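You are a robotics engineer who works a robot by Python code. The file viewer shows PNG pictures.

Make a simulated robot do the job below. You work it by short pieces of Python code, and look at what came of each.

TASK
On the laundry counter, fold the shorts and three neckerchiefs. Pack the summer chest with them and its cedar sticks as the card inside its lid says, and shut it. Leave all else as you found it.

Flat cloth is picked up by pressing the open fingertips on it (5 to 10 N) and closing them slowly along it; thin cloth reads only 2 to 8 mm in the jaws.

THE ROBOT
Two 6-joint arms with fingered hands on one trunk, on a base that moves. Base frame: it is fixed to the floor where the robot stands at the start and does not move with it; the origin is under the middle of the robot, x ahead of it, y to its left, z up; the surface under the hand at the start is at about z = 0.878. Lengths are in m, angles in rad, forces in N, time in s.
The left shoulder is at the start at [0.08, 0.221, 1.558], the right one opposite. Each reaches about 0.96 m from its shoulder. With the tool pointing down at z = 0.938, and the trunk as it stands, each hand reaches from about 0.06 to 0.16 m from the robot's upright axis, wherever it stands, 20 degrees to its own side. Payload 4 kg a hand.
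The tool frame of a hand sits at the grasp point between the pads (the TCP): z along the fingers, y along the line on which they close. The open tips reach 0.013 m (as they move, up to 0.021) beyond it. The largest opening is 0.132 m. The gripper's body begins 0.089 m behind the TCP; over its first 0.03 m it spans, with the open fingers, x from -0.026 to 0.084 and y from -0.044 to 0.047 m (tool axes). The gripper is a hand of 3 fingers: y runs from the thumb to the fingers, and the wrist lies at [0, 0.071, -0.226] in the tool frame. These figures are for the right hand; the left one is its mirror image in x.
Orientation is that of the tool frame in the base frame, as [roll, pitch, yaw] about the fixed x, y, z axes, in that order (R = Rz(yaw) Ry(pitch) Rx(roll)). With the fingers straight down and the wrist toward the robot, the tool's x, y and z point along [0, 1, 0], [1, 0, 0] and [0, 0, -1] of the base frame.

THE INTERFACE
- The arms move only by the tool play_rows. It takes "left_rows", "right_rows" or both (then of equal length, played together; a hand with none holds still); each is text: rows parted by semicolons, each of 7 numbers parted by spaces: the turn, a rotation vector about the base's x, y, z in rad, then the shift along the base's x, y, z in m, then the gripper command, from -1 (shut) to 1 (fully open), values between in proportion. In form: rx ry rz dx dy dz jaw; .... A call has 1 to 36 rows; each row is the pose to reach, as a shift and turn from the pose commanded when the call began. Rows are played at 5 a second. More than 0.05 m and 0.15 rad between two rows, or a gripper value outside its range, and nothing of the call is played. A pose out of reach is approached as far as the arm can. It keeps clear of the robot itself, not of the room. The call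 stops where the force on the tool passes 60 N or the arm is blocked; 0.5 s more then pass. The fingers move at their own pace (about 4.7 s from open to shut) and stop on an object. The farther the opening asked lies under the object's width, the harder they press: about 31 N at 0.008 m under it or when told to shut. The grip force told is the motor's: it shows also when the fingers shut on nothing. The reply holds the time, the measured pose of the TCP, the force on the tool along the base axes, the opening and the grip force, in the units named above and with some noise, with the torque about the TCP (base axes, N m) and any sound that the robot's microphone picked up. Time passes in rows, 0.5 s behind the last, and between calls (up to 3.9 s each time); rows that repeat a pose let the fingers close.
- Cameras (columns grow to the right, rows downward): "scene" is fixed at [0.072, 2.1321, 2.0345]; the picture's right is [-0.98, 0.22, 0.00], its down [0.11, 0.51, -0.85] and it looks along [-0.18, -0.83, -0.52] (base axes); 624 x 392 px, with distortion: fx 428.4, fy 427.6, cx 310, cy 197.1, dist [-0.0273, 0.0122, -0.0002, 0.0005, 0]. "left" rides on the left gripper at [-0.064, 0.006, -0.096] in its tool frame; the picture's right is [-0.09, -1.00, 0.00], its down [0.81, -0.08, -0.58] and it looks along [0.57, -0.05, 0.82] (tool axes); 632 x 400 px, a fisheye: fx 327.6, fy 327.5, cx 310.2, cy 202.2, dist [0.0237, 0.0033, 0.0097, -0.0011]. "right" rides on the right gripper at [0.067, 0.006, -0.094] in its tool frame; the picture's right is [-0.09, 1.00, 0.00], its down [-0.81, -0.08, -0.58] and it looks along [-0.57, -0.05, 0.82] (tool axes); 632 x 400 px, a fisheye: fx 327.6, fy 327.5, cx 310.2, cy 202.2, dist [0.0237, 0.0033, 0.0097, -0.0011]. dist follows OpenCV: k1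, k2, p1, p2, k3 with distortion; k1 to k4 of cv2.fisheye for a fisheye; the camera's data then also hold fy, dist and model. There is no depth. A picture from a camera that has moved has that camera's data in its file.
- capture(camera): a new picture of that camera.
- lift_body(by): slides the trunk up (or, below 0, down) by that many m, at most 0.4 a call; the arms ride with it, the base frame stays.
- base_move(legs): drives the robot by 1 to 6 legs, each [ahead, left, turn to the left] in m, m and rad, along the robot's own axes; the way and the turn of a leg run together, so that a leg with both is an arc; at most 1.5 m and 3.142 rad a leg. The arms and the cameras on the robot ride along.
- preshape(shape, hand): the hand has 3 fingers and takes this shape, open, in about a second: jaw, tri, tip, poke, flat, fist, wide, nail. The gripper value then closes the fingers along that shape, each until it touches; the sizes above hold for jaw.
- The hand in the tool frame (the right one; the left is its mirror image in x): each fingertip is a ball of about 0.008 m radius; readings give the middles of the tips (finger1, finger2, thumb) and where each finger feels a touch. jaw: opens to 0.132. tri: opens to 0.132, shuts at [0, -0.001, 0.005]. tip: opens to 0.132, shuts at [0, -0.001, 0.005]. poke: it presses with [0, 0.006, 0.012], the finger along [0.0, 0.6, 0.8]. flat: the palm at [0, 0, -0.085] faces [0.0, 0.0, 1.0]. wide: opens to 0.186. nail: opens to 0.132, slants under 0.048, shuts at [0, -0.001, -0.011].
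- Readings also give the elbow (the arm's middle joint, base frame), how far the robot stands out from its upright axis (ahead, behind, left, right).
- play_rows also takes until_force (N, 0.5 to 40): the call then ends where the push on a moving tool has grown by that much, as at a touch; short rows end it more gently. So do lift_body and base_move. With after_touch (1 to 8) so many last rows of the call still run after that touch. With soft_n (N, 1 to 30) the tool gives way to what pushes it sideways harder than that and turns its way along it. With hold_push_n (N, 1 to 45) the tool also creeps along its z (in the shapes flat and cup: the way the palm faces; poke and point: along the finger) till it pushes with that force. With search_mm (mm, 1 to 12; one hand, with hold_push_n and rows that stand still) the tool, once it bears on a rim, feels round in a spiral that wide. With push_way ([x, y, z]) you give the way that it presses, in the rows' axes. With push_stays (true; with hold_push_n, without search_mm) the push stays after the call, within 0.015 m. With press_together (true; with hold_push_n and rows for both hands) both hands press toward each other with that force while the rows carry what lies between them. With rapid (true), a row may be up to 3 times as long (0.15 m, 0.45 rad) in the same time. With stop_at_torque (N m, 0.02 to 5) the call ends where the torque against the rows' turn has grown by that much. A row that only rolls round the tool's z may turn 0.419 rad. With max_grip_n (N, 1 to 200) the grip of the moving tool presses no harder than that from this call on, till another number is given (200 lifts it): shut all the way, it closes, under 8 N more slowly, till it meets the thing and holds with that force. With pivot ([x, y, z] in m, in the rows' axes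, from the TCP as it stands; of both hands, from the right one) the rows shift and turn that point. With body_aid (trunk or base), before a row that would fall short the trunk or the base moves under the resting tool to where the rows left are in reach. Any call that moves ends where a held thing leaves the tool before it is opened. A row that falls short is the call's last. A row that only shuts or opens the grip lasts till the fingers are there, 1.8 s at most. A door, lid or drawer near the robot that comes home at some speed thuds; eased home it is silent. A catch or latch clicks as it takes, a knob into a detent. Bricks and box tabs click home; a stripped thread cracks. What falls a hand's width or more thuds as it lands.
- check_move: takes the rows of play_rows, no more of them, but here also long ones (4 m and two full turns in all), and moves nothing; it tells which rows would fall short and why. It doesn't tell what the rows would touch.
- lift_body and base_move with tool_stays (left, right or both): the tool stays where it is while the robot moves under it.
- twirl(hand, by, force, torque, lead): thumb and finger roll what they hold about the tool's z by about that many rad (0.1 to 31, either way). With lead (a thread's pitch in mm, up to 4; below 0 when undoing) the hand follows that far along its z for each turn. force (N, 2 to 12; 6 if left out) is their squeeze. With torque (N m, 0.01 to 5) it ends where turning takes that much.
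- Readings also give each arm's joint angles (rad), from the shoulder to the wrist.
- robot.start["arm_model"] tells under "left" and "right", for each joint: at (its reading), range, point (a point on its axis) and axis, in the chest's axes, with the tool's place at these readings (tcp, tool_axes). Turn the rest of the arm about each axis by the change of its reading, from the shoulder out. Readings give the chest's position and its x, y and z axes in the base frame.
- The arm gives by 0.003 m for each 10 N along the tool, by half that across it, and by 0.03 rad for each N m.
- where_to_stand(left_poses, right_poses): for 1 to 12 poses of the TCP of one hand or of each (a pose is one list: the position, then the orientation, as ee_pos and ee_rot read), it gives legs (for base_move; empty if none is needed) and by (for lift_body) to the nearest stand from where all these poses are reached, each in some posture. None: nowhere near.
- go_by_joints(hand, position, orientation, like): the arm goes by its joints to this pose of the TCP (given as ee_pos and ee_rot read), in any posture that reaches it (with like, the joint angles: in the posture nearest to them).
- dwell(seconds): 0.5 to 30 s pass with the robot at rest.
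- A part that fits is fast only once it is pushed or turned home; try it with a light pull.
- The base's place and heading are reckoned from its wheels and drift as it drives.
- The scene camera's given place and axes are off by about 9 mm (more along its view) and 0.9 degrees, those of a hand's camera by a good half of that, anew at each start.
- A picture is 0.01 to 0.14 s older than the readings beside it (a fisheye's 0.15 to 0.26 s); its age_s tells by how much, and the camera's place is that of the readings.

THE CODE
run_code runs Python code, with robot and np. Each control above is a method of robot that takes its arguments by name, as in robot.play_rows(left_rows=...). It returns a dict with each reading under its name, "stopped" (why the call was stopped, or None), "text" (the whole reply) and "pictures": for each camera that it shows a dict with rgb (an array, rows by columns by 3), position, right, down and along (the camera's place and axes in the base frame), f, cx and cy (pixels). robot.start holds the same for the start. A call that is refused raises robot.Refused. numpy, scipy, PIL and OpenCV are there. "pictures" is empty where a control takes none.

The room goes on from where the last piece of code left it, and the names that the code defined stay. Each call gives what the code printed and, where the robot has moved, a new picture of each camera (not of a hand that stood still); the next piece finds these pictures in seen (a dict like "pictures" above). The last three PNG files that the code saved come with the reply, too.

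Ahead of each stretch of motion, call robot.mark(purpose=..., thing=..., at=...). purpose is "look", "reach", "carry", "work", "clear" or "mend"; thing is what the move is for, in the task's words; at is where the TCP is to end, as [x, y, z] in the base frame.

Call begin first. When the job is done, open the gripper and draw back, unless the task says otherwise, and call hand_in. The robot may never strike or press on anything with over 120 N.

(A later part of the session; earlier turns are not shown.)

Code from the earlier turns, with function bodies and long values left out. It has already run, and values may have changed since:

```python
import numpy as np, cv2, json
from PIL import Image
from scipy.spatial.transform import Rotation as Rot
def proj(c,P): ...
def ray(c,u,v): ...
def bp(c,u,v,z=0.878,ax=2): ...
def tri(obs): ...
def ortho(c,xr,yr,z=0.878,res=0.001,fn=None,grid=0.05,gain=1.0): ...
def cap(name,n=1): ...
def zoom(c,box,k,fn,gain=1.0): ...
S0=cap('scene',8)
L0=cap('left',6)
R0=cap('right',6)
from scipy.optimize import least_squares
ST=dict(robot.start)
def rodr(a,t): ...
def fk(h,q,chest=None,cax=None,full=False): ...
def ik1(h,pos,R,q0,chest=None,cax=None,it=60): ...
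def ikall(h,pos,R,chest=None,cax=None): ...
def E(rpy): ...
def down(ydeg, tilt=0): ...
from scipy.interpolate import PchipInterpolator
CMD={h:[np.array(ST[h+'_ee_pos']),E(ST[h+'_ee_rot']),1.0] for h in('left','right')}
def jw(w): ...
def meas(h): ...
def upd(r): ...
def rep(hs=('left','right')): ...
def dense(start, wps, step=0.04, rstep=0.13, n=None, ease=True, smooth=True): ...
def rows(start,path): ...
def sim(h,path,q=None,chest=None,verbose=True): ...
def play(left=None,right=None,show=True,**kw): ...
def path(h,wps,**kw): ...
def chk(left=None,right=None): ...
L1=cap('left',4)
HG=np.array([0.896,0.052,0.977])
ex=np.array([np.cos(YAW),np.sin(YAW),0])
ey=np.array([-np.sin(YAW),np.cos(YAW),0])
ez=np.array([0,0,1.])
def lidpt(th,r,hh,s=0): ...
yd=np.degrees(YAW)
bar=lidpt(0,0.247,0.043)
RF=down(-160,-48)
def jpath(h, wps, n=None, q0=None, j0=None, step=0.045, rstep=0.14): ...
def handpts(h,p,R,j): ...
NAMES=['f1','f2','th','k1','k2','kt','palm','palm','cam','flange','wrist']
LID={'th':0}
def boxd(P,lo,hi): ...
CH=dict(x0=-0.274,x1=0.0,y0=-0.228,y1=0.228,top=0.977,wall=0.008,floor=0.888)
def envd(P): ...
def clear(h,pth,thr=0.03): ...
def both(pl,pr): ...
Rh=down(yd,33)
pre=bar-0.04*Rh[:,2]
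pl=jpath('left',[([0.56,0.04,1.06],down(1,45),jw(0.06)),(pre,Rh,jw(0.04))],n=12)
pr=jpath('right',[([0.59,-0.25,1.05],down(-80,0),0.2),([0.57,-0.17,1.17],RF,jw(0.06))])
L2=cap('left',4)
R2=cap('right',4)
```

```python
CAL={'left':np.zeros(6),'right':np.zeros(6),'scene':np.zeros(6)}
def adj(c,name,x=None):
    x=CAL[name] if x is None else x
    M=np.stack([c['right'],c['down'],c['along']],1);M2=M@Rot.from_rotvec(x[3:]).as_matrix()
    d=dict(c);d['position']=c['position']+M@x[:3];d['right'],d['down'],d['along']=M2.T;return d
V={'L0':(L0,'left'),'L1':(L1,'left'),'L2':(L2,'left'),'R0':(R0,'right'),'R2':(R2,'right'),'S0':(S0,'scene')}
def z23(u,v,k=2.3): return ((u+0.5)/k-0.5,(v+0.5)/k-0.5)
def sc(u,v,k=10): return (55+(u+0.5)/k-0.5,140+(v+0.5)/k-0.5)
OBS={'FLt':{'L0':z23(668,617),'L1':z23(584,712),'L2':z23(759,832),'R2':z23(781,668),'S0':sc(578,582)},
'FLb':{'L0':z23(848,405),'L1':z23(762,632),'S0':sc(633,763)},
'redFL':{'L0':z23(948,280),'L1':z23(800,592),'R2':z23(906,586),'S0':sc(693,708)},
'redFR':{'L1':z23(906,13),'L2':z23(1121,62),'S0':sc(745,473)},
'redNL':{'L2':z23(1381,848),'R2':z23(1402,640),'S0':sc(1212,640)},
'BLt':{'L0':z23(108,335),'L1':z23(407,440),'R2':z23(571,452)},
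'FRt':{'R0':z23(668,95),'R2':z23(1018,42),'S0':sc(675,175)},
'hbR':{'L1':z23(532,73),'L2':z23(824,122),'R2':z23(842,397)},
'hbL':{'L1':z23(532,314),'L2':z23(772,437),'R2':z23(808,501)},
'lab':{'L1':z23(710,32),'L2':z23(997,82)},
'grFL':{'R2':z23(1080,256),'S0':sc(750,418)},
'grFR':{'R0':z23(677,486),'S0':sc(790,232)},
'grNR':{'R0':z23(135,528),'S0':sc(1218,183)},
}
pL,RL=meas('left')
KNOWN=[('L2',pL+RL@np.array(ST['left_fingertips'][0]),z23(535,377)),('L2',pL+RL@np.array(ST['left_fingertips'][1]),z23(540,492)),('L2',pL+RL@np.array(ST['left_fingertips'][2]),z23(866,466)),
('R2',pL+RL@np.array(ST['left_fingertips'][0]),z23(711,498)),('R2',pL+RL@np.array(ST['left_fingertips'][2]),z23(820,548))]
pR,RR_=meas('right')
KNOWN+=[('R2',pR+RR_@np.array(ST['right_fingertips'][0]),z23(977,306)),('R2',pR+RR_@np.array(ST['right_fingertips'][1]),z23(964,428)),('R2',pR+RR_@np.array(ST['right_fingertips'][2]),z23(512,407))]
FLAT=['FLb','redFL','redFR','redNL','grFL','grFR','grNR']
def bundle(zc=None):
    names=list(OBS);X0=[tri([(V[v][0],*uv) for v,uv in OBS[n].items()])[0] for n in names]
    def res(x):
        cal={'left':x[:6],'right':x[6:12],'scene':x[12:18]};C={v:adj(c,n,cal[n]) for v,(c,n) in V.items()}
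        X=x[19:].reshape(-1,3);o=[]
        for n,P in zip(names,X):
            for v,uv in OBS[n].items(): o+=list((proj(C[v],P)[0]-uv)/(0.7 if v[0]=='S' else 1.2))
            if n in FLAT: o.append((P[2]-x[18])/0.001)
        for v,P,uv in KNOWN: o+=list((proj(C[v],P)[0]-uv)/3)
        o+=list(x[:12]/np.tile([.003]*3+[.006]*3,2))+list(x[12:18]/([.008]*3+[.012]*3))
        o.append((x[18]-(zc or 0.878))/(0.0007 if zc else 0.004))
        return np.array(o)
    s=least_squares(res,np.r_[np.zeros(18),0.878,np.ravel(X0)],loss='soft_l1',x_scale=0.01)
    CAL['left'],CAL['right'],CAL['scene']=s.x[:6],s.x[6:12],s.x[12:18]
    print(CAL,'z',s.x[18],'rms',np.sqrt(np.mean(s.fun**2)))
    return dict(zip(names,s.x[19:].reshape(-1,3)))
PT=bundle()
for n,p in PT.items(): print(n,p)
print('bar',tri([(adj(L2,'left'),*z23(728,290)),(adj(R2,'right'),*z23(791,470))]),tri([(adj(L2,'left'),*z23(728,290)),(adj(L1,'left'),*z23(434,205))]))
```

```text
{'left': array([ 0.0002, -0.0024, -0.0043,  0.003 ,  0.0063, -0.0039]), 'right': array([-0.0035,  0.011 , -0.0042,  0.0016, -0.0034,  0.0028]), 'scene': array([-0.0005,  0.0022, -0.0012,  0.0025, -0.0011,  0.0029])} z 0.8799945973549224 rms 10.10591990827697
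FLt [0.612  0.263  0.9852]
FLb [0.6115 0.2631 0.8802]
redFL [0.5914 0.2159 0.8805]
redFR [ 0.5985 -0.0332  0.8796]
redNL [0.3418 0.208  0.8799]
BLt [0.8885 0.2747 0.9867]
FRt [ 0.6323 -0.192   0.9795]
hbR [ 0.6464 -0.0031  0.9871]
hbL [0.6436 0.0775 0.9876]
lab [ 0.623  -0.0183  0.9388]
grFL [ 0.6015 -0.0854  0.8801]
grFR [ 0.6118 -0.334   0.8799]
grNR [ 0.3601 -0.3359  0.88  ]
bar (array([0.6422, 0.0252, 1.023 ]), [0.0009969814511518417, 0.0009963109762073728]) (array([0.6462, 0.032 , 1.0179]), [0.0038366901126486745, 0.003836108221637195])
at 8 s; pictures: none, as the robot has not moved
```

```python
print(ST['left_fingertips'],ST['right_fingertips'])
for v,P,uv in KNOWN: print(v,proj(adj(*V[v]),P)[0]*2.3,np.array(uv)*2.3,proj(V[v][0],P)[0]*2.3)
for n in OBS:
    print(n,{v:np.round(proj(adj(*V[v]),PT[n])[0]-uv,1).tolist() for v,uv in OBS[n].items()})
```

```text
[[-0.012, 0.0275, 0.0049], [0.0114, 0.0291, 0.0053], [-0.0001, -0.029, 0.0031]] [[0.0115, 0.0389, 0.0055], [-0.0112, 0.0385, 0.0051], [-0.0005, -0.0397, 0.0042]]
L2 [533.0919 371.2503] [534.35 376.35] [532.7069 350.247 ]
L2 [528.9452 488.799 ] [539.35 491.35] [529.0779 473.6038]
L2 [875.9845 468.6725] [865.35 465.35] [888.0574 450.7472]
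R2 [711.5753 500.4469] [710.35 497.35] [701.42   522.9062]
R2 [819.7181 549.4296] [819.35 547.35] [810.6411 572.223 ]
R2 [977.3422 307.8749] [976.35 305.35] [965.5712 371.2553]
R2 [965.4319 427.7079] [963.35 427.35] [951.6253 490.7277]
R2 [510.3551 414.5667] [511.35 406.35] [480.5802 477.7192]
FLt {'L0': [0.0, -0.1], 'L1': [0.2, 0.0], 'L2': [-0.5, 0.1], 'R2': [0.3, 0.5], 'S0': [0.1, 0.0]}
FLb {'L0': [0.1, 0.1], 'L1': [0.0, -0.3], 'S0': [0.0, 0.4]}
redFL {'L0': [0.1, 0.4], 'L1': [0.7, -0.3], 'R2': [0.1, -1.0], 'S0': [-0.3, 0.1]}
redFR {'L1': [-0.4, -0.1], 'L2': [0.3, 0.2], 'S0': [-0.1, -0.7]}
redNL {'L2': [0.6, -1.0], 'R2': [-111.8, 69.2], 'S0': [-0.1, 0.2]}
BLt {'L0': [0.1, -0.5], 'L1': [0.5, 0.6], 'R2': [-1.4, 0.3]}
FRt {'R0': [-0.2, -0.0], 'R2': [-0.5, -0.4], 'S0': [0.4, 0.5]}
hbR {'L1': [-0.4, -0.3], 'L2': [-0.1, 0.5], 'R2': [1.0, -0.5]}
hbL {'L1': [-0.1, -0.6], 'L2': [-0.1, 1.2], 'R2': [0.8, -1.5]}
lab {'L1': [-0.0, 0.1], 'L2': [0.0, -0.1]}
grFL {'R2': [0.0, -0.1], 'S0': [0.1, 0.2]}
grFR {'R0': [-0.1, -0.1], 'S0': [-0.2, -0.8]}
grNR {'R0': [0.1, -0.1], 'S0': [0.1, -0.3]}
at 8 s; pictures: none, as the robot has not moved
```

```python
OBS['redNL'].pop('R2');OBS['redNR']={'R2':z23(1402,640),'S0':sc(1218,415)};FLAT.append('redNR')
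PT=bundle()
for n,p in PT.items(): print(n,p)
print('bar',tri([(adj(L2,'left'),*z23(728,290)),(adj(R2,'right'),*z23(791,470))]),tri([(adj(L2,'left'),*z23(728,290)),(adj(L1,'left'),*z23(434,190))]))
hb=(PT['hbR']+PT['hbL'])/2
print(bp(adj(L1,'left'),*z23(434,190),hb[0],0),bp(adj(L2,'left'),*z23(728,290),hb[0],0))
```

```text
{'left': array([ 0.    , -0.0025, -0.0043,  0.0021,  0.0069, -0.0006]), 'right': array([-0.0032,  0.0112, -0.0037,  0.002 , -0.0039, -0.0032]), 'scene': array([ 0.0002,  0.0027, -0.0027,  0.0036, -0.001 ,  0.0017])} z 0.8805167658272164 rms 0.5855618570219022
FLt [0.612  0.2628 0.9856]
FLb [0.6113 0.2632 0.8807]
redFL [0.5912 0.216  0.8809]
redFR [ 0.5979 -0.0328  0.8799]
redNL [0.3407 0.2105 0.8807]
BLt [0.8869 0.2736 0.9868]
FRt [ 0.6324 -0.1922  0.9812]
hbR [ 0.6465 -0.003   0.9867]
hbL [0.6437 0.0776 0.9874]
lab [ 0.6227 -0.018   0.9385]
grFL [ 0.6023 -0.0861  0.8806]
grFR [ 0.6122 -0.3338  0.8804]
grNR [ 0.3601 -0.3375  0.8805]
redNR [ 0.3455 -0.0385  0.8805]
bar (array([0.6425, 0.0256, 1.0224]), [0.0010074612872115955, 0.0010067986232883764]) (array([0.646 , 0.0295, 1.0182]), [0.001487183014817839, 0.0014865179483566251])
[0.6451 0.0306 1.0189] [0.6451 0.0271 1.0198]
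at 8 s; pictures: none, as the robot has not moved
```

```python
YAW=0.043;yd=np.degrees(YAW)
ex=np.array([np.cos(YAW),np.sin(YAW),0]);ey=np.array([-np.sin(YAW),np.cos(YAW),0])
HG=np.array([0.8965,0.0475,0.978])
bar=lidpt(0,0.252,0.042);print(bar)
Rh=down(yd,33);g=bar+0.003*Rh[:,2]
robot.mark(purpose='reach',thing='lid of the summer chest',at=g.tolist())
pl=path('left',[(g,Rh,jw(0.032))],step=0.015)
pl+= [(g,Rh,-1)]*2
r=play(left=pl,max_grip_n=10)
print(r['text'])
```

```text
[0.6447 0.0367 1.02  ]
t 11.8 stopped None chest [0.0022, -0.0002, 1.5588]
  left pos [0.6461, 0.0369, 1.0169] rot [2.562, -0.001, 1.615] F [2.8, 1.2, -0.1] T [-0.02, 0.08, -0.02] w 0.006 gf 9.8 q [-0.358, 0.428, 0.0, 1.288, 0.045, -1.824, 0.412]
time: 11.8
left_ee_pos: [0.6461, 0.0369, 1.0169]
left_ee_rot: [2.562, -0.001, 1.615]
left_ft_force: [2.8, 1.2, -0.1]
left_mean force: [1.66, -0.02, -0.18]
left_wrist_torque: [-0.02, 0.08, -0.02]
left_grip_width: 0.006
left_gripper_force: 9.8
left_shape: jaw
left_fingertips: [[-0.0118, 0.0087, 0.005], [0.0124, 0.0095, 0.0048], [-0.0001, -0.0112, 0.0028]]
left_touch: [[-0.0111, 0.0041, 0.0014], [0.0128, 0.0044, 0.0016], [0.0, -0.0047, 0.0005]]
left_joint angles: [-0.358, 0.428, 0.0, 1.288, 0.045, -1.824, 0.412]
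left_elbow: [0.258, 0.154, 1.232]
right_ee_pos: [0.5688, -0.1693, 1.1696]
right_ee_rot: [-2.307, 0.0, -1.217]
right_ft_force: [0.2, 0.8, 0.0]
right_mean force: [0.4, 0.61, 0.02]
right_wrist_torque: [-0.09, -0.02, -0.12]
right_grip_width: 0.061
right_gripper_force: 0.1
right_shape: jaw
right_fingertips: [[0.0115, 0.0389, 0.0055], [-0.0112, 0.0385, 0.0051], [-0.0005, -0.0397, 0.0042]]
right_joint angles: [0.079, -0.227, 0.0, 2.155, 0.871, -0.579, 2.34]
right_elbow: [0.033, -0.217, 1.184]
left joints allow a turn about the tool's z of: [3.491, -2.618]
trunk travel left (down, up): [-0.81, 0.03]
robot x, y, heading: [-0.0019, 0.0013, -0.006]
stands out: [0.67, 0.29, 0.31, 0.31]
chest position: [0.0022, -0.0002, 1.5588]
chest axes: [[1.0, 0.0001, -0.0015], [-0.0001, 1.0, 0.0001], [0.0015, -0.0001, 1.0]]
at 12 s; pictures: scene, left
```

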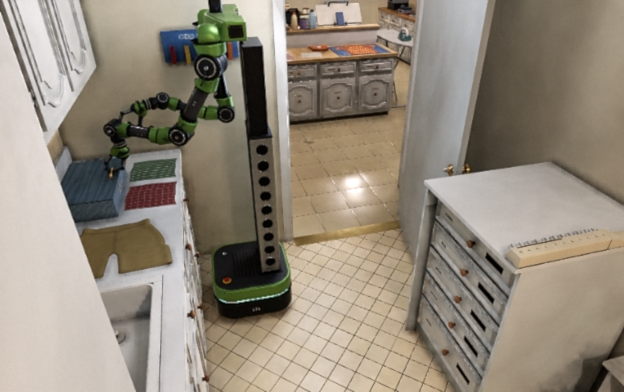

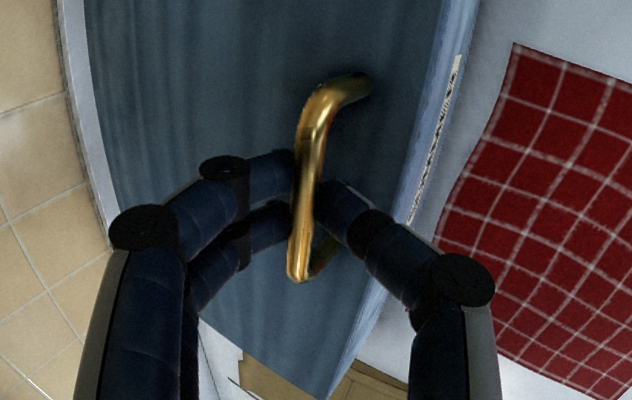

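```python
def hpose(th):
    R=down(yd,33+max(0,th-8)*0.42);return lidpt(th,0.252,0.042)+0.003*R[:,2],R,-1
pl=[hpose(t) for t in(1.5,4,7,10,13,16,19,22,25,28,31,33.5,35)]
clear('left',pl)
robot.mark(purpose='work',thing='lid of the summer chest',at=pl[-1][0].tolist())
r=play(left=pl[:5]+[pl[4]],until_force=20)
print(ST.get('left_mean force'),ST.get('left_touch'))
```

```text
left n 13 bad rows [] maxerr 0.0002 max dq 0.03 qend [-0.34  0.57  1.42 -0.03 -1.92  0.37] q5 range -1.94 -1.84 wrist [0.58 0.03 1.25] [0.61 0.04 1.37]
   near: {'lid': (0.021, 'th', 0)}
t 14.7 stopped None chest [0.0025, -0.0003, 1.5588]
  left pos [0.6621, 0.0376, 1.0726] rot [2.529, 0.0, 1.614] F [3.0, 1.0, -5.4] T [-0.1, 0.0, -0.06] w 0.0055 gf 10.3 q [-0.351, 0.464, 0.0, 1.386, 0.035, -1.929, 0.405]
[1.66, -0.02, -0.18] [[-0.0112, 0.005, 0.001], [0.0122, 0.0048, 0.0009], [0.0, -0.0043, 0.0011]]
at 15 s; pictures: scene, left
```

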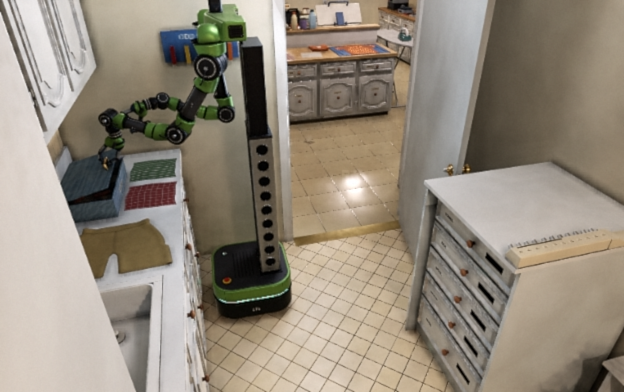

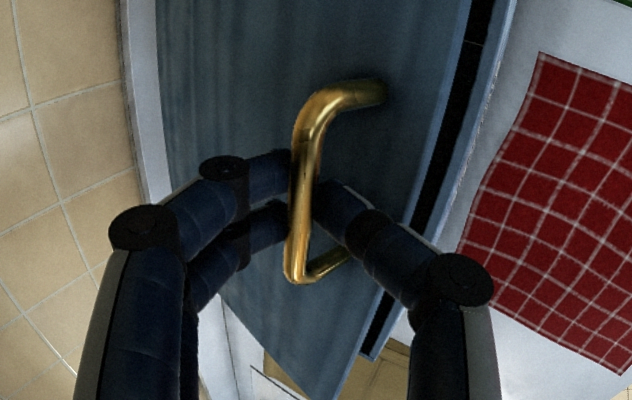

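```python
def hpose(th):
    R=down(yd,33+max(0,th-8)*0.42);return lidpt(th,0.251,0.042)+0.003*R[:,2],R,-1
pl=[hpose(t) for t in(15,18,22,26,30,33,35,35,35)]
r=play(left=pl)
print(ST.get('left_mean force'),ST.get('left_touch'))
R3=adj(cap('right',4),'right');zoom(R3,(0,0,632,400),2.3,'b.png',1.6)
```

```text
t 16.7 stopped None chest [0.0015, -0.0003, 1.5588]
  left pos [0.7148, 0.0398, 1.1554] rot [2.384, -0.004, 1.615] F [-2.7, 1.5, -3.6] T [-0.12, 0.51, -0.11] w 0.0044 gf 10.1 q [-0.339, 0.569, 0.0, 1.422, -0.028, -1.937, 0.37]
[-2.59, 1.15, -3.94] [[-0.011, -0.0007, 0.0022], [0.0118, 0.001, 0.0017], [-0.0005, -0.0094, 0.0024]]
at 17 s; pictures: scene, left, b.png
```

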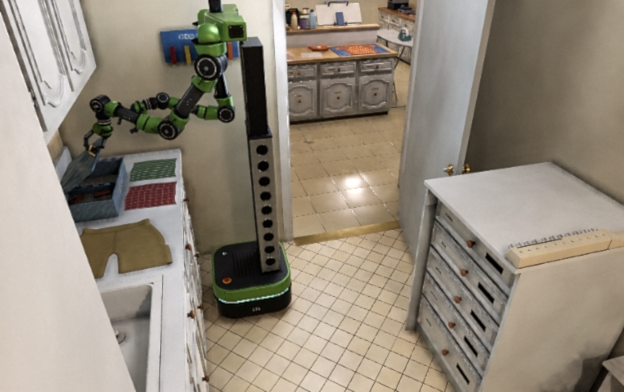

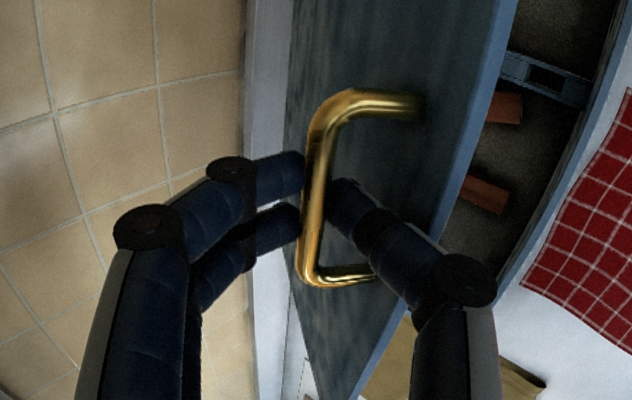

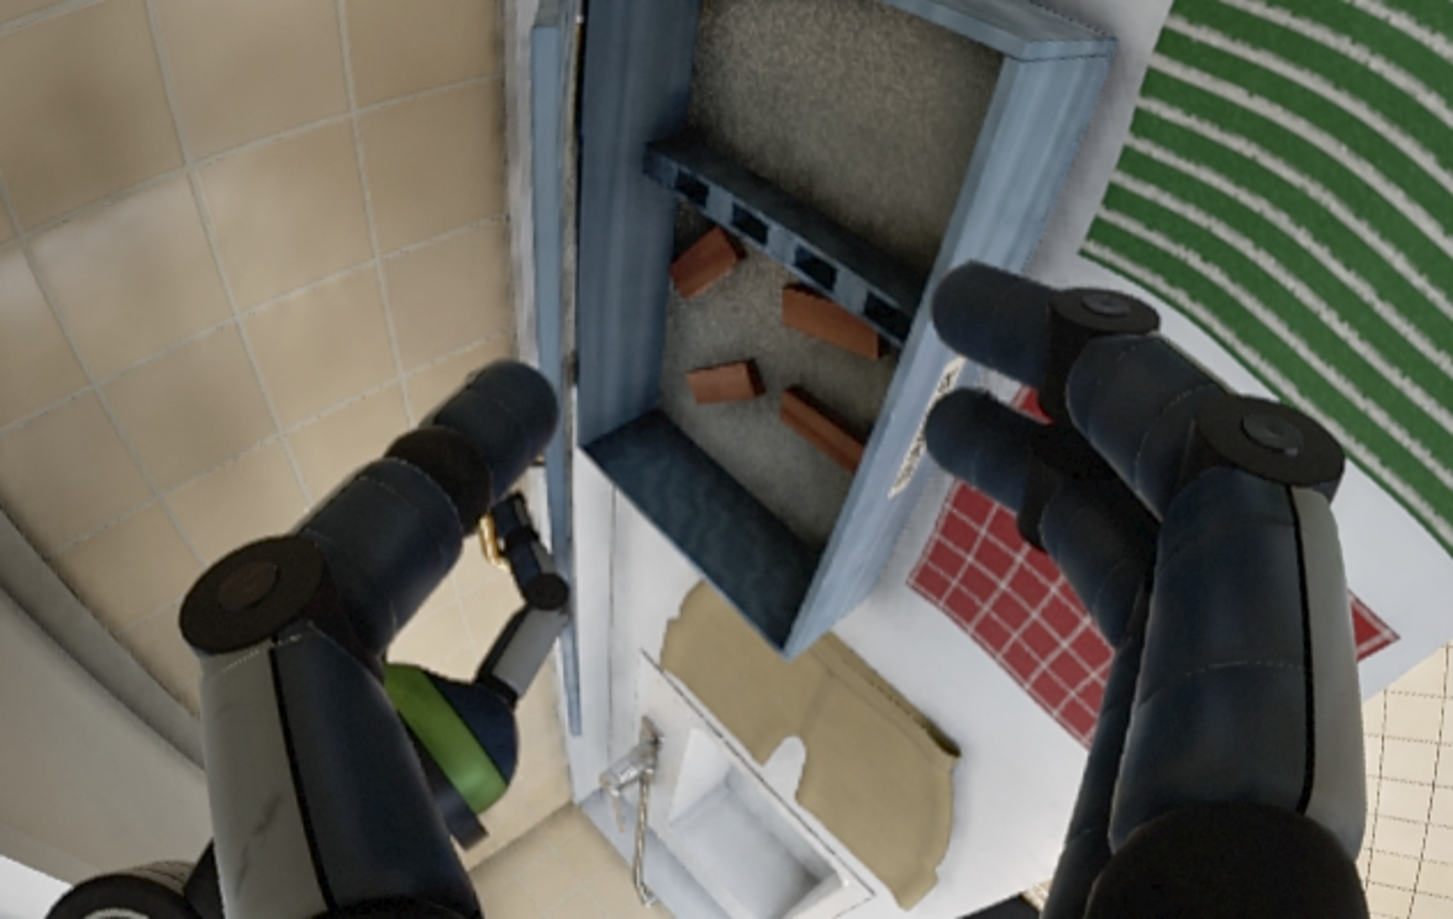

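```python
L2a=adj(L2,'left');R2a=adj(R2,'right')
for n,a,b in(('thPIP',(1143,675),(853,640)),('thDIP',(945,545),(828,585)),('fPIP',(228,532),(633,560)),('fDIP',(398,385),(670,510))):
    p,e=tri([(L2a,*z23(*a)),(R2a,*z23(*b))]);print(n,RL.T@(p-pL),e[0])
for th in(34,35,36):
  for s in(-0.2275,0.2275):
    print(th,s,proj(R3,[lidpt(th,0.275,0.008,s),lidpt(th,0.275,0,s)]).ravel()*2.3)
# wall behind: tile wall meets backsplash top
print(bp(R3,*z23(583,445),0.978),bp(R3,*z23(786,660),0.978),bp(R3,*z23(1020,58),0.978))
ortho(R3,(0.58,0.95),(-0.22,0.3),z=0.888,res=0.0005,fn='a.png',gain=1.8)
```

```text
thPIP [-0.0096 -0.0509 -0.0478] 0.0009855289104892702
thDIP [ 0.0001 -0.0363 -0.0152] 0.00019029400855769145
fPIP [-0.0197  0.0505 -0.0455] 0.000587806112879902
fDIP [-0.0177  0.0436 -0.0115] 0.00012446869683635763
34 -0.2275 [536.3703  29.7596 568.0268  29.8283]
34 0.2275 [575.5835 736.5134 586.8765 735.9964]
35 -0.2275 [517.4782  29.7317 549.0386  29.6908]
35 0.2275 [568.7987 736.5693 580.0988 736.2561]
36 -0.2275 [498.7155  29.7665 530.1031  29.6194]
36 0.2275 [562.0179 736.5025 573.3174 736.3936]
[0.8767 0.2597 0.978 ] [0.6144 0.2592 0.978 ] [ 0.6306 -0.1862  0.978 ]
at 17 s; pictures: a.png
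```

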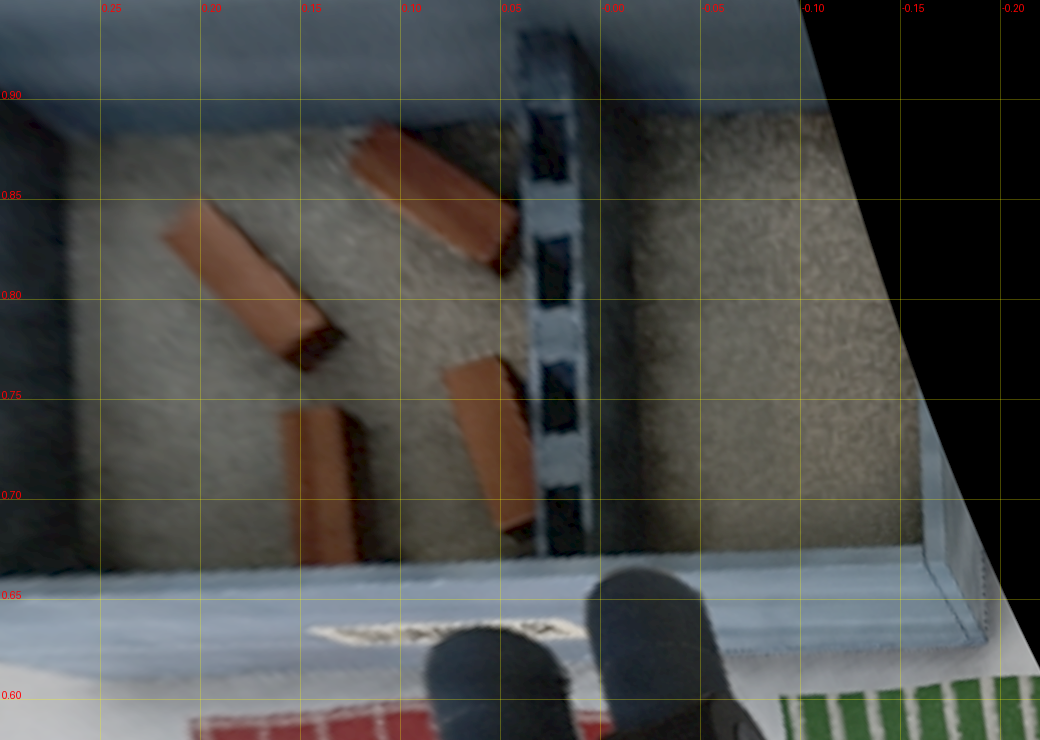

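```python
L0a=adj(L0,'left');R0a=adj(R0,'right')
print('backsplash foot',bp(L0a,*z23(320,555),0.880),bp(L0a,*z23(468,915),0.880),bp(R0a,*z23(1388,603),0.880),bp(R3,*z23(612,520),0.880),bp(R3,*z23(610,740),0.880))
print('splash top',tri([(R3,*z23(572,803)),(R2a,*z23(572,803))])[0] if 0 else [bp(R3,*z23(520,300),x,0) for x in(0.97,0.98,0.99)],[bp(adj(S0,'scene'),*sc(100,65),-0.44,1)])
def handpts(h,p,R,j):
    w=(j+1)/2*0.132;m=1 if h=='right' else -1;y=w/2+0.008
    dy=y+np.interp(w,[0,0.04,0.1,0.132],[0.016,0.012,0.003,-0.003]);ky=np.interp(w,[0,0.04,0.1,0.132],[0.041,0.051,0.060,0.06])
    L=[(0.012,y,0.005,0.008),(-0.012,y,0.005,0.008),(0,-y,0.004,0.008),(0.012,dy,-0.013,0.009),(-0.012,dy,-0.013,0.009),(0,-dy,-0.013,0.009)]
    L+=[(0.012,ky,-0.046,0.011),(-0.012,ky,-0.046,0.011),(0,-ky,-0.046,0.011),(0,0.017,-0.115,0.03),(0,-0.017,-0.115,0.03),(m*0.067,0.006,-0.105,0.018),(0,0.03,-0.17,0.04),(0,0.071,-0.226,0.052)]
    L=np.array(L);return p+L[:,:3]@R.T,L[:,3]
NAMES=['f1','f2','th','d1','d2','dt','k1','k2','kt','palm','palm','cam','flange','wrist']
RF=down(-163,-47)
def fork(th,gap=0.0,Fa=0.055,w=0.04,R=None):
    R=RF if R is None else R
    t=np.radians(th);n=np.sin(t)*ex+np.cos(t)*ez
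    F=lidpt(th,0.275-Fa,-0.008-0.012*abs(R[:,0]@n)-gap,-0.165)
    return F-(w/2+0.008)*R[:,1]-0.005*R[:,2],R,jw(w)
LID['th']=34.3
pr=path('right',[fork(34.3,0.016,-0.03),fork(34.3,0.014,0.03),fork(34.3,0.002)],step=0.025)
clear('right',pr);both([tuple(CMD['left'])],pr)
for th in(45,60,75,90,95,100):
    LID['th']=th;print(th,fork(th)[0]);
    P,r_=handpts('right',*fork(th));e=envd(P);print({k:(round(float((d-r_).min()),3),NAMES[(d-r_).argmin()]) for k,d in e.items() if (d-r_).min()<0.05}, np.round(e['lid']-r_,3)[[2,5,8,11]],P[:,0].max())
LID['th']=34.3
sim('right',pr+[fork(t) for t in range(36,102,4)]);
```

```text
backsplash foot [0.9437 0.5023 0.88  ] [0.9203 1.12   0.88  ] [ 0.9888 -0.4519  0.88  ] [0.9468 0.5369 0.88  ] [0.9156 1.3278 0.88  ]
splash top [array([0.97  , 0.1551, 0.9823]), array([0.98  , 0.1641, 0.9767]), array([0.99  , 0.1731, 0.9711])] [array([ 0.9969, -0.44  ,  0.9783])]
right n 9 bad rows [] maxerr 0.0000 max dq 0.11 qend [-0.08  0.18  1.56  0.76 -0.31  2.4 ] q5 range -0.55 -0.31 wrist [ 0.38 -0.23  1.22] [ 0.53 -0.18  1.27]
   near: {'lid': (0.002, 'f1', 8)}
   arms apart: (0.066, 4, (np.int64(11), np.int64(8)))
45 [ 0.7558 -0.1198  1.1503]
{'lid': (-0.0, 'f1')} [0.028 0.038 0.047 0.031] 0.7768406332400781
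60 [ 0.7993 -0.118   1.1871]
{'lid': (-0.0, 'f1')} [0.025 0.03  0.033 0.034] 0.8203395513195337
75 [ 0.8509 -0.1157  1.2116]
{'lid': (-0.0, 'f1')} [0.018 0.018 0.026 0.041] 0.8720011411350698
90 [ 0.9074 -0.1133  1.2219]
{'back': (0.027, 'th'), 'cab': (0.034, 'wrist'), 'lid': (-0.0, 'f1')} [0.008 0.006 0.028 0.053] 0.9284147829180561
95 [ 0.9266 -0.1125  1.222 ]
{'back': (0.008, 'th'), 'cab': (0.034, 'wrist'), 'lid': (0.0, 'f1')} [0.004 0.003 0.029 0.057] 0.9476245944618218
100 [ 0.9457 -0.1117  1.2204]
{'back': (-0.011, 'th'), 'cab': (0.035, 'wrist'), 'lid': (0.0, 'f1')} [0.001 0.004 0.03  0.062] 0.9667942312100849
right n 26 bad rows [] maxerr 0.0001 max dq 0.31 qend [-0.07  0.93  0.64  1.37 -0.23  1.77] q5 range -0.55 -0.23 wrist [ 0.38 -0.23  1.22] [ 0.74 -0.17  1.32]
at 17 s; pictures: none, as the robot has not moved
```

```python
robot.mark(purpose='reach',thing='lid of the summer chest',at=pr[-1][0].tolist())
r=play(right=pr+[fork(34.8)]*2)
print(ST.get('right_touch'),ST['left_ft_force'],ST.get('right_mean force'),ST.get('left_mean force'))
```

```text
t 19.3 stopped None chest [0.0022, -0.0003, 1.5588]
  right pos [0.7308, -0.1213, 1.1183] rot [-2.321, 0.002, -1.277] F [-0.6, 0.2, 0.3] T [-0.06, -0.06, -0.07] w 0.0407 gf 0.0 q [-0.084, 0.178, 0.0, 1.576, 0.74, -0.314, 2.417]
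None [-2.1, 0.8, -4.0] [0.25, 0.56, 0.05] [-2.59, 1.15, -3.94]
at 19 s; pictures: scene, right
```

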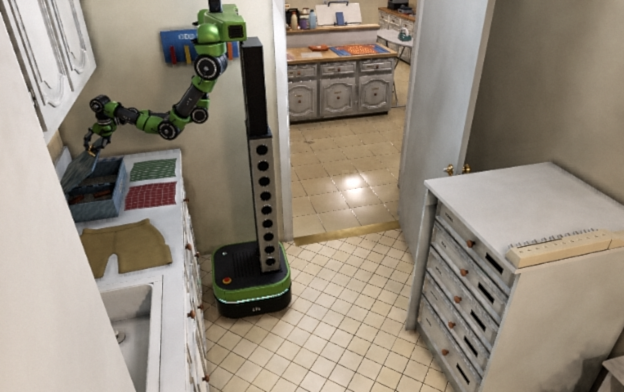

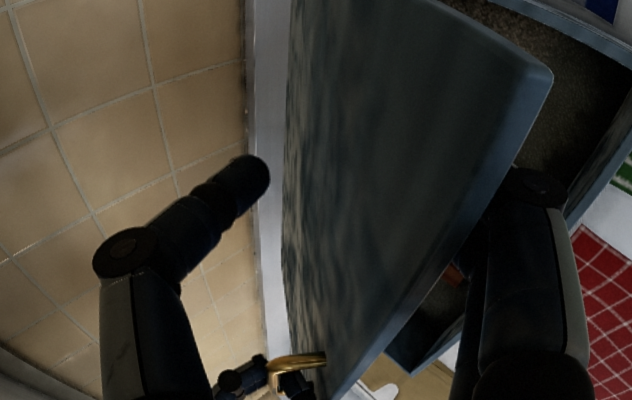

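```python
p,R,_=CMD['left']
p1=p+0.006*R[:,1]
end=np.array([0.58,0.13,1.19])
robot.mark(purpose='clear',thing='lid of the summer chest',at=end.tolist())
pl=[(p+0.002*R[:,1],R,jw(0.012)),(p+0.004*R[:,1],R,jw(0.02)),(p1,R,jw(0.022)),(p1,R,jw(0.022))]
Rb=down(yd,50)
pl+=dense(pl[-1],[(p1-0.03*R[:,2]+0.003*R[:,1],down(yd,47),jw(0.024)),(end,down(-15,62),jw(0.05))],step=0.03)
LID['th']=34.3;clear('left',pl)
Q,es=sim('left',pl,verbose=False)
if es.max()<0.004:
    r=play(left=pl,right=[fork(35.3)]*2);print(ST.get('right_touch'))
```

```text
left n 12 bad rows [] maxerr 0.0001 max dq 0.12 qend [-0.14  0.02  2.19  0.05 -1.83 -0.1 ] q5 range -1.97 -1.83 wrist [0.42 0.03 1.36] [0.61 0.17 1.39]
   near: {'lid': (0.002, 'dt', 1)}
t 22.3 stopped None chest [0.0018, -0.0002, 1.5588]
  left pos [0.5789, 0.1301, 1.1912] rot [2.059, -0.002, 1.31] F [0.4, -1.0, -1.9] T [0.07, -0.24, 0.09] w 0.0492 gf 0.1 q [-0.141, 0.016, 0.0, 2.199, 0.044, -1.833, -0.099]
  right pos [0.7318, -0.1209, 1.12] rot [-2.321, 0.002, -1.277] F [-1.9, 0.4, -2.0] T [-0.05, -0.03, -0.13] w 0.0403 gf 0.1 q [-0.086, 0.182, 0.0, 1.576, 0.73, -0.316, 2.429]
[[0.0123, 0.0218, 0.0038], None, None]
at 22 s; pictures: scene, left
```

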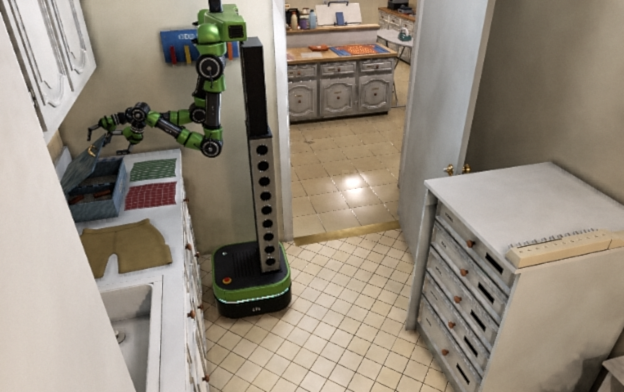

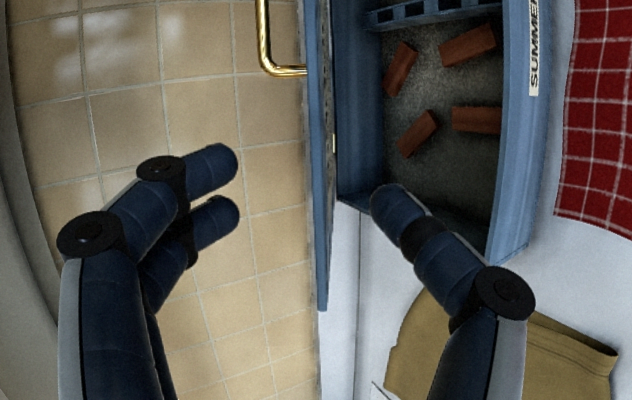

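```python
pr=[fork(t) for t in(37,41,46,52,58,64,70,76,81,85,88,89)]
robot.mark(purpose='work',thing='lid of the summer chest',at=fork(97)[0].tolist())
r=play(right=pr);print(ST.get('right_touch'))
L4=adj(cap('left',5),'left');zoom(L4,(0,0,632,400),2.3,'a.png',1.3)
```

```text
t 25.2 stopped None chest [0.0021, -0.0, 1.5588]
  right pos [0.9017, -0.1129, 1.2213] rot [-2.321, 0.001, -1.278] F [0.0, 0.8, 0.4] T [-0.1, -0.01, -0.13] w 0.04 gf 0.0 q [-0.075, 0.714, 0.0, 1.037, 0.768, -0.319, 2.389]
[[0.0123, 0.0218, 0.0038], None, None]
at 25 s; pictures: scene, right, a.png
```

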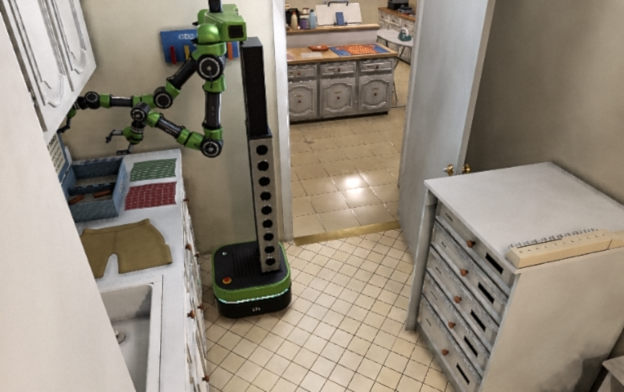

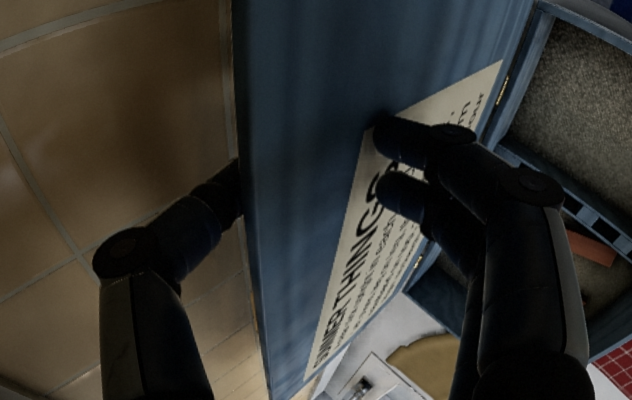

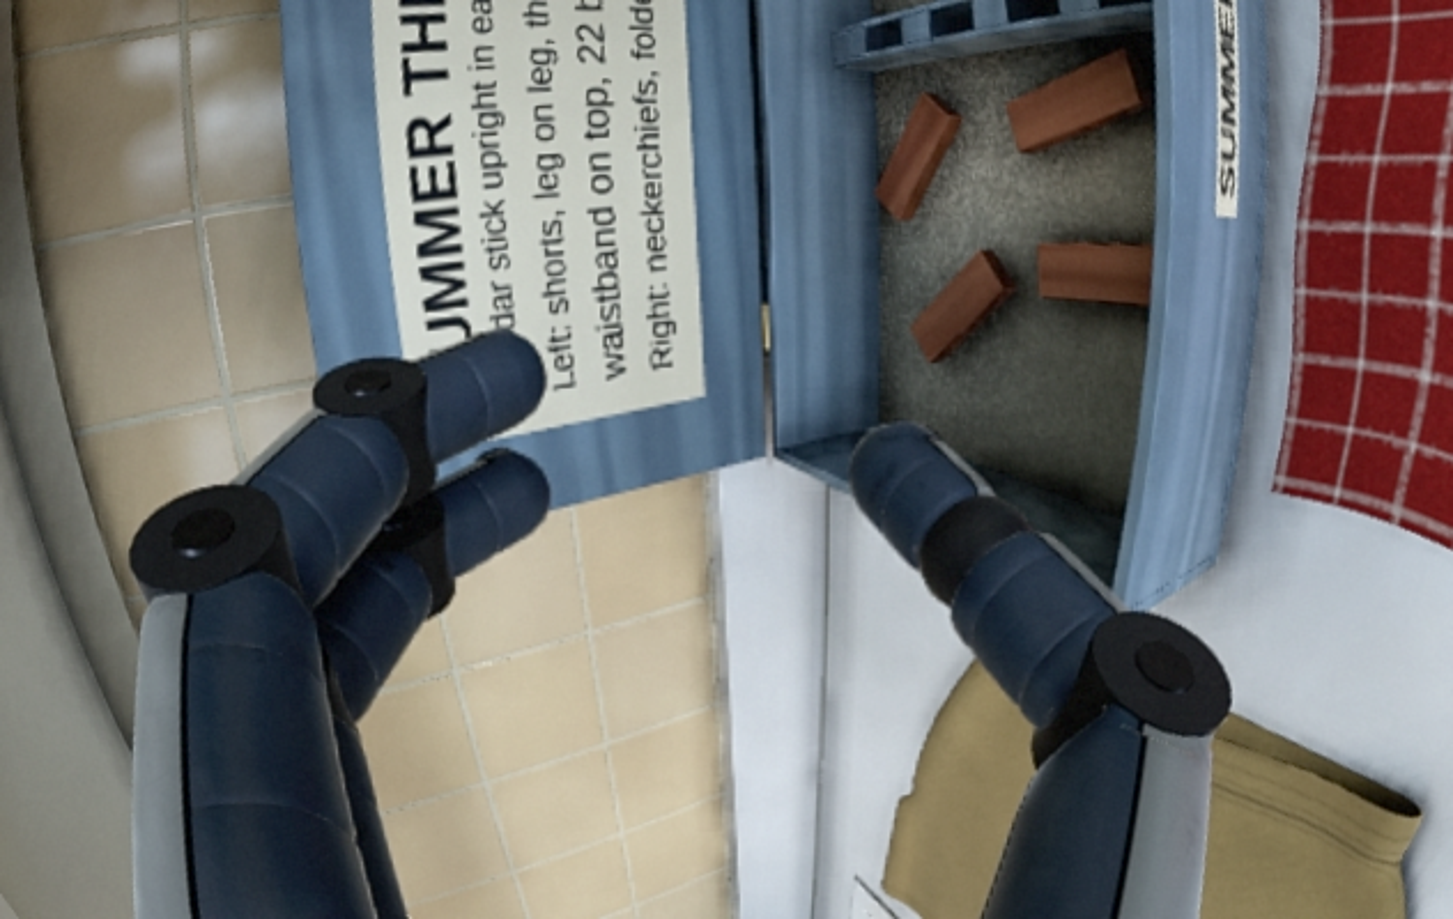

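```python
def upd(r):
    for k in [k for k in ST if 'touch' in k or 'mean force' in k]: ST.pop(k)
    for k,v in r.items():
        if k not in('pictures',): ST[k]=v
pr=[fork(t) for t in np.arange(90,101.1,1.0)]
r=play(right=pr,until_force=3);print(r['text'])
L5=adj(cap('left',5),'left');zoom(L5,(0,0,632,400),2.3,'a.png',1.3)
```

```text
t 27.7 stopped stopped in row 10 (right hand): the force on the tool changed by as much as was asked; the commanded pose now lies on the row's line, as far along as the tool got chest [0.0016, 0.0001, 1.5588]
  right pos [0.9332, -0.1122, 1.2209] rot [-2.327, 0.004, -1.277] F [-3.1, 1.0, 0.8] T [-0.08, 0.11, -0.16] w 0.0414 gf 0.1 q [-0.072, 0.846, 0.0, 0.794, 1.056, -0.253, 2.091]
time: 27.7
left_ee_pos: [0.5785, 0.1304, 1.1909]
left_ee_rot: [2.059, -0.001, 1.309]
left_ft_force: [0.1, -0.2, -2.0]
left_wrist_torque: [-0.01, -0.29, 0.0]
left_grip_width: 0.0492
left_gripper_force: 0.1
left_shape: jaw
left_fingertips: [[-0.0125, 0.0335, 0.0054], [0.0114, 0.0335, 0.0057], [0.0006, -0.0343, 0.0038]]
left_joint angles: [-0.141, 0.016, 0.0, 2.199, 0.045, -1.833, -0.099]
left_elbow: [0.123, 0.215, 1.183]
right_ee_pos: [0.9332, -0.1122, 1.2209]
right_ee_rot: [-2.327, 0.004, -1.277]
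right_ft_force: [-3.1, 1.0, 0.8]
right_wrist_torque: [-0.08, 0.11, -0.16]
right_grip_width: 0.0414
right_gripper_force: 0.1
right_shape: jaw
right_fingertips: [[0.0119, 0.0305, 0.006], [-0.0122, 0.0277, 0.0051], [0.0005, -0.0304, 0.0044]]
right_touch: [[0.0158, 0.0291, 0.015], -, [-0.0016, -0.0291, -0.0141]]
right_joint angles: [-0.072, 0.846, 0.0, 0.794, 1.056, -0.253, 2.091]
right_elbow: [0.385, -0.199, 1.338]
right joints allow a turn about the tool's z of: [0.0, -1.047]
trunk travel left (down, up): [-0.81, 0.03]
robot x, y, heading: [-0.0019, 0.0013, -0.006]
stands out: [0.97, 0.29, 0.3, 0.3]
chest position: [0.0016, 0.0001, 1.5588]
chest axes: [[1.0, 0.0, -0.001], [0.0, 1.0, 0.0], [0.001, 0.0, 1.0]]
stopped in row 10 (right hand): the force on the tool changed by as much as was asked; the commanded pose now lies on the row's line, as far along as the tool got
at 28 s; pictures: scene, right, a.png
```

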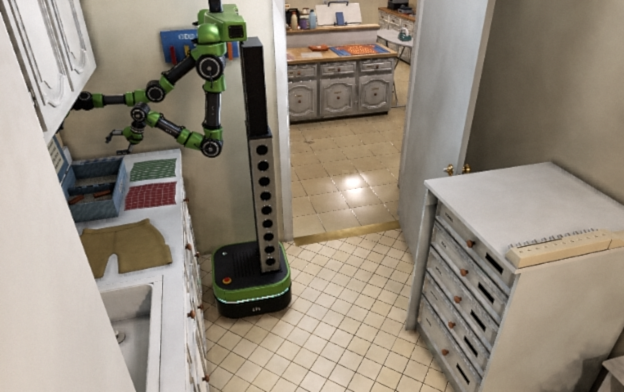

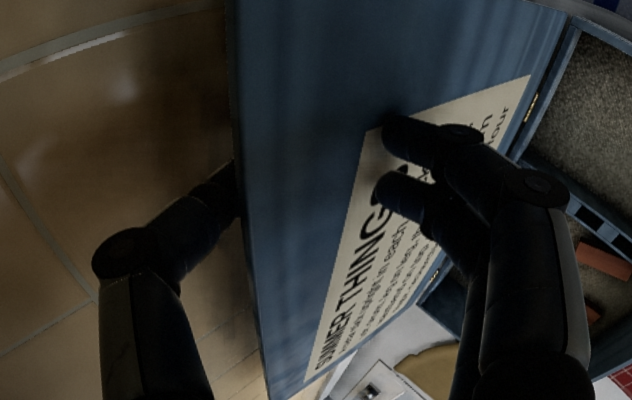

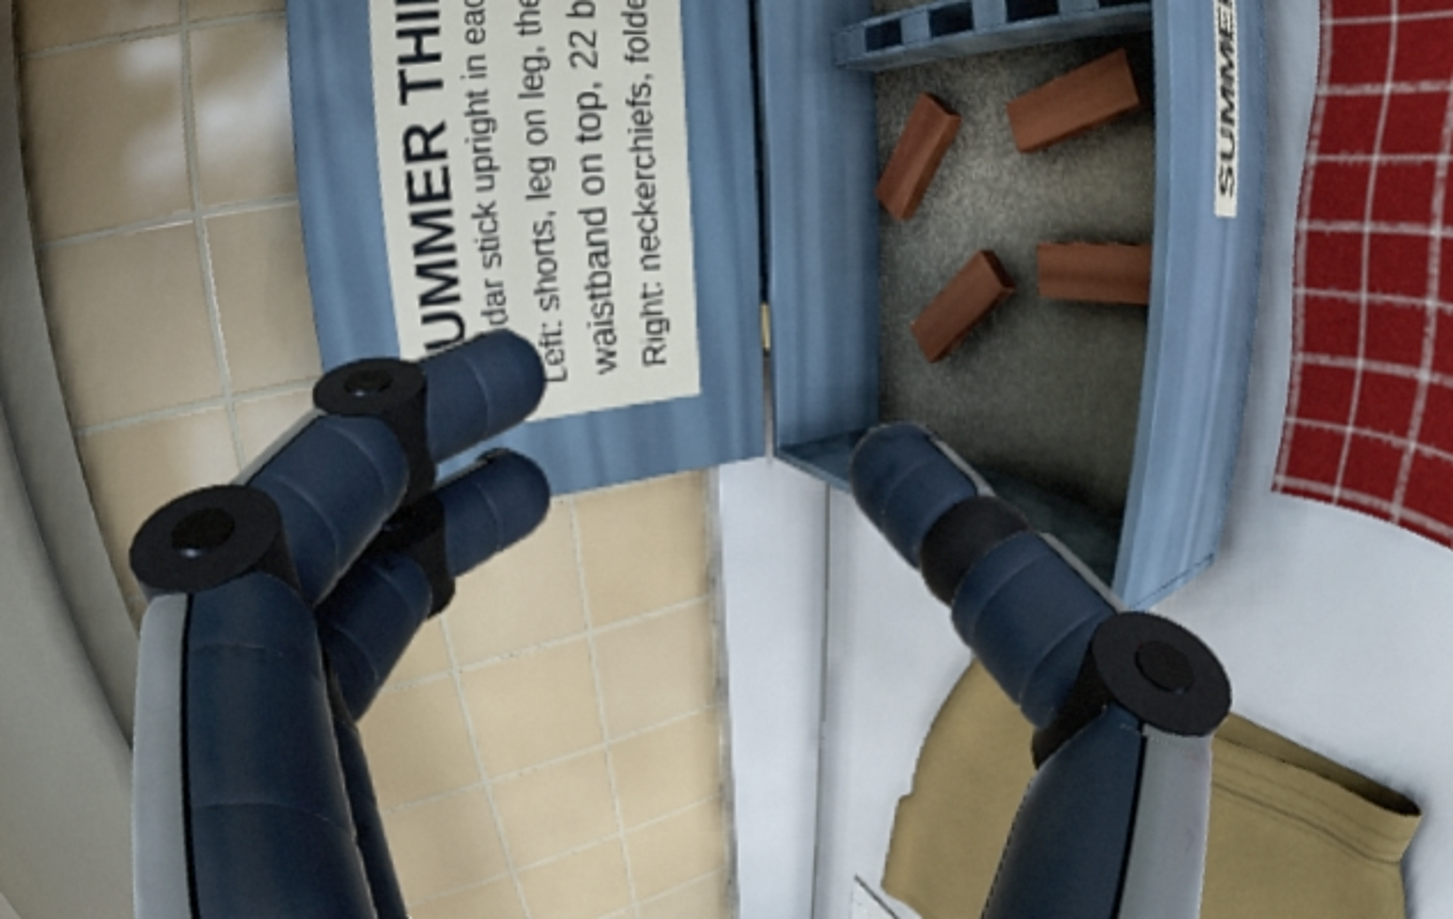

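```python
def camat(h,p,R):
    c0={'left':L0,'right':R0}[h];p0=np.array(robot.start[h+'_ee_pos']);R0_=E(robot.start[h+'_ee_rot']);M=R@R0_.T
    d=dict(c0);d['position']=p+M@(c0['position']-p0)
    for k in('right','down','along'): d[k]=M@c0[k]
    return adj(d,h)
LID['th']=97
card=np.array([lidpt(97,r_,0,s_) for r_ in(0.04,0.22) for s_ in(-0.175,0.175)])
end=np.array([0.62,-0.10,1.17]);Re=down(-180+5,-55)
print(proj(camat('right',end,Re),card))
p,R,_=CMD['right']
p1=p+np.array([-0.004,0,0.013])
pr=[(p+(p1-p)*t,R,jw(0.04+0.055*t)) for t in(0.2,0.4,0.6,0.8,1,1)]
pr+=dense(pr[-1],[(p1+[-0.06,0,0.003],R,jw(0.11)),(end,Re,1)],step=0.045)
clear('right',pr);both([tuple(CMD['left'])],pr)
```

```text
[[278.2174  10.5627]
 [300.8556 228.3211]
 [128.1702  41.303 ]
 [201.8305 266.5279]]
right n 15 bad rows [10, 11, 12, 13, 14] maxerr 0.2683 max dq 0.32 qend [-0.36 -0.1   2.04 -0.78 -0.39  3.  ] q5 range -0.43 -0.26 wrist [ 0.39 -0.17  1.27] [ 0.73 -0.1   1.34]
   near: {'back': (-0.013, 'th', 4), 'cab': (0.019, 'wrist', 6), 'lid': (0.004, 'th', 0)}
   arms apart: (0.145, 14, (np.int64(11), np.int64(12)))
at 28 s; pictures: none, as the robot has not moved
```

```python
end=np.array([0.62,-0.10,1.16]);Re=down(-165,-52)
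print(proj(camat('right',end,Re),card))
p1=p+np.array([-0.004,0,0.018])
pr=[(p+(p1-p)*t,R,jw(0.04+0.032*t)) for t in(0.2,0.45,0.7,0.9,1)]
pr+=dense(pr[-1],[(p1+[-0.05,0,0.002],R,jw(0.085)),(end,Re,1)],step=0.045)
clear('right',pr);both([tuple(CMD['left'])],pr)
Q,es=sim('right',pr,verbose=False)
if es.max()<0.003:
    robot.mark(purpose='clear',thing='lid of the summer chest',at=end.tolist())
    r=play(right=pr);print([l for l in r['text'].split('\n') if 'sound' in l or 'heard' in l])
    R5=adj(cap('right',6),'right')
    def rect(c,o,u,v,W,H,res,fn,gain=1.5):
        a,b=np.meshgrid(np.arange(0,W,res),np.arange(0,H,res))
        uv=proj(c,o+a.reshape(-1,1)*u+b.reshape(-1,1)*v).reshape(a.shape+(2,)).astype(np.float32)
        im=cv2.remap(c['rgb'],uv[...,0],uv[...,1],cv2.INTER_CUBIC);im=(255*(im/255.)**(1/gain)).astype(np.uint8)
        Image.fromarray(im).save(fn)
    rect(R5,lidpt(97,0.29,0,0.24),-ey,(lidpt(97,0,0)-lidpt(97,1,0)),0.48,0.3,0.0004,'a.png')
    zoom(R5,(0,0,632,400),2.3,'b.png',1.6)
```

```text
[[257.6759 -27.1646]
 [266.434  194.4151]
 [ 94.7732  -0.0613]
 [166.1139 231.6026]]
right n 14 bad rows [] maxerr 0.0002 max dq 0.24 qend [-0.19 -0.12  1.98  0.27 -0.27  2.88] q5 range -0.48 -0.26 wrist [ 0.41 -0.17  1.24] [ 0.73 -0.16  1.34]
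   near: {'back': (-0.005, 'th', 4), 'cab': (0.014, 'wrist', 5), 'lid': (0.003, 'th', 0)}
   arms apart: (0.17, 13, (np.int64(11), np.int64(12)))
t 31.1 stopped None chest [0.0015, 0.0001, 1.5588]
  right pos [0.6195, -0.0991, 1.1606] rot [-2.232, -0.004, -1.302] F [0.5, 0.6, 0.8] T [-0.08, 0.1, -0.1] w 0.1316 gf 0.1 q [-0.192, -0.122, 0.0, 1.983, 0.298, -0.264, 2.852]
[]
at 31 s; pictures: scene, right, a.png, b.png
```

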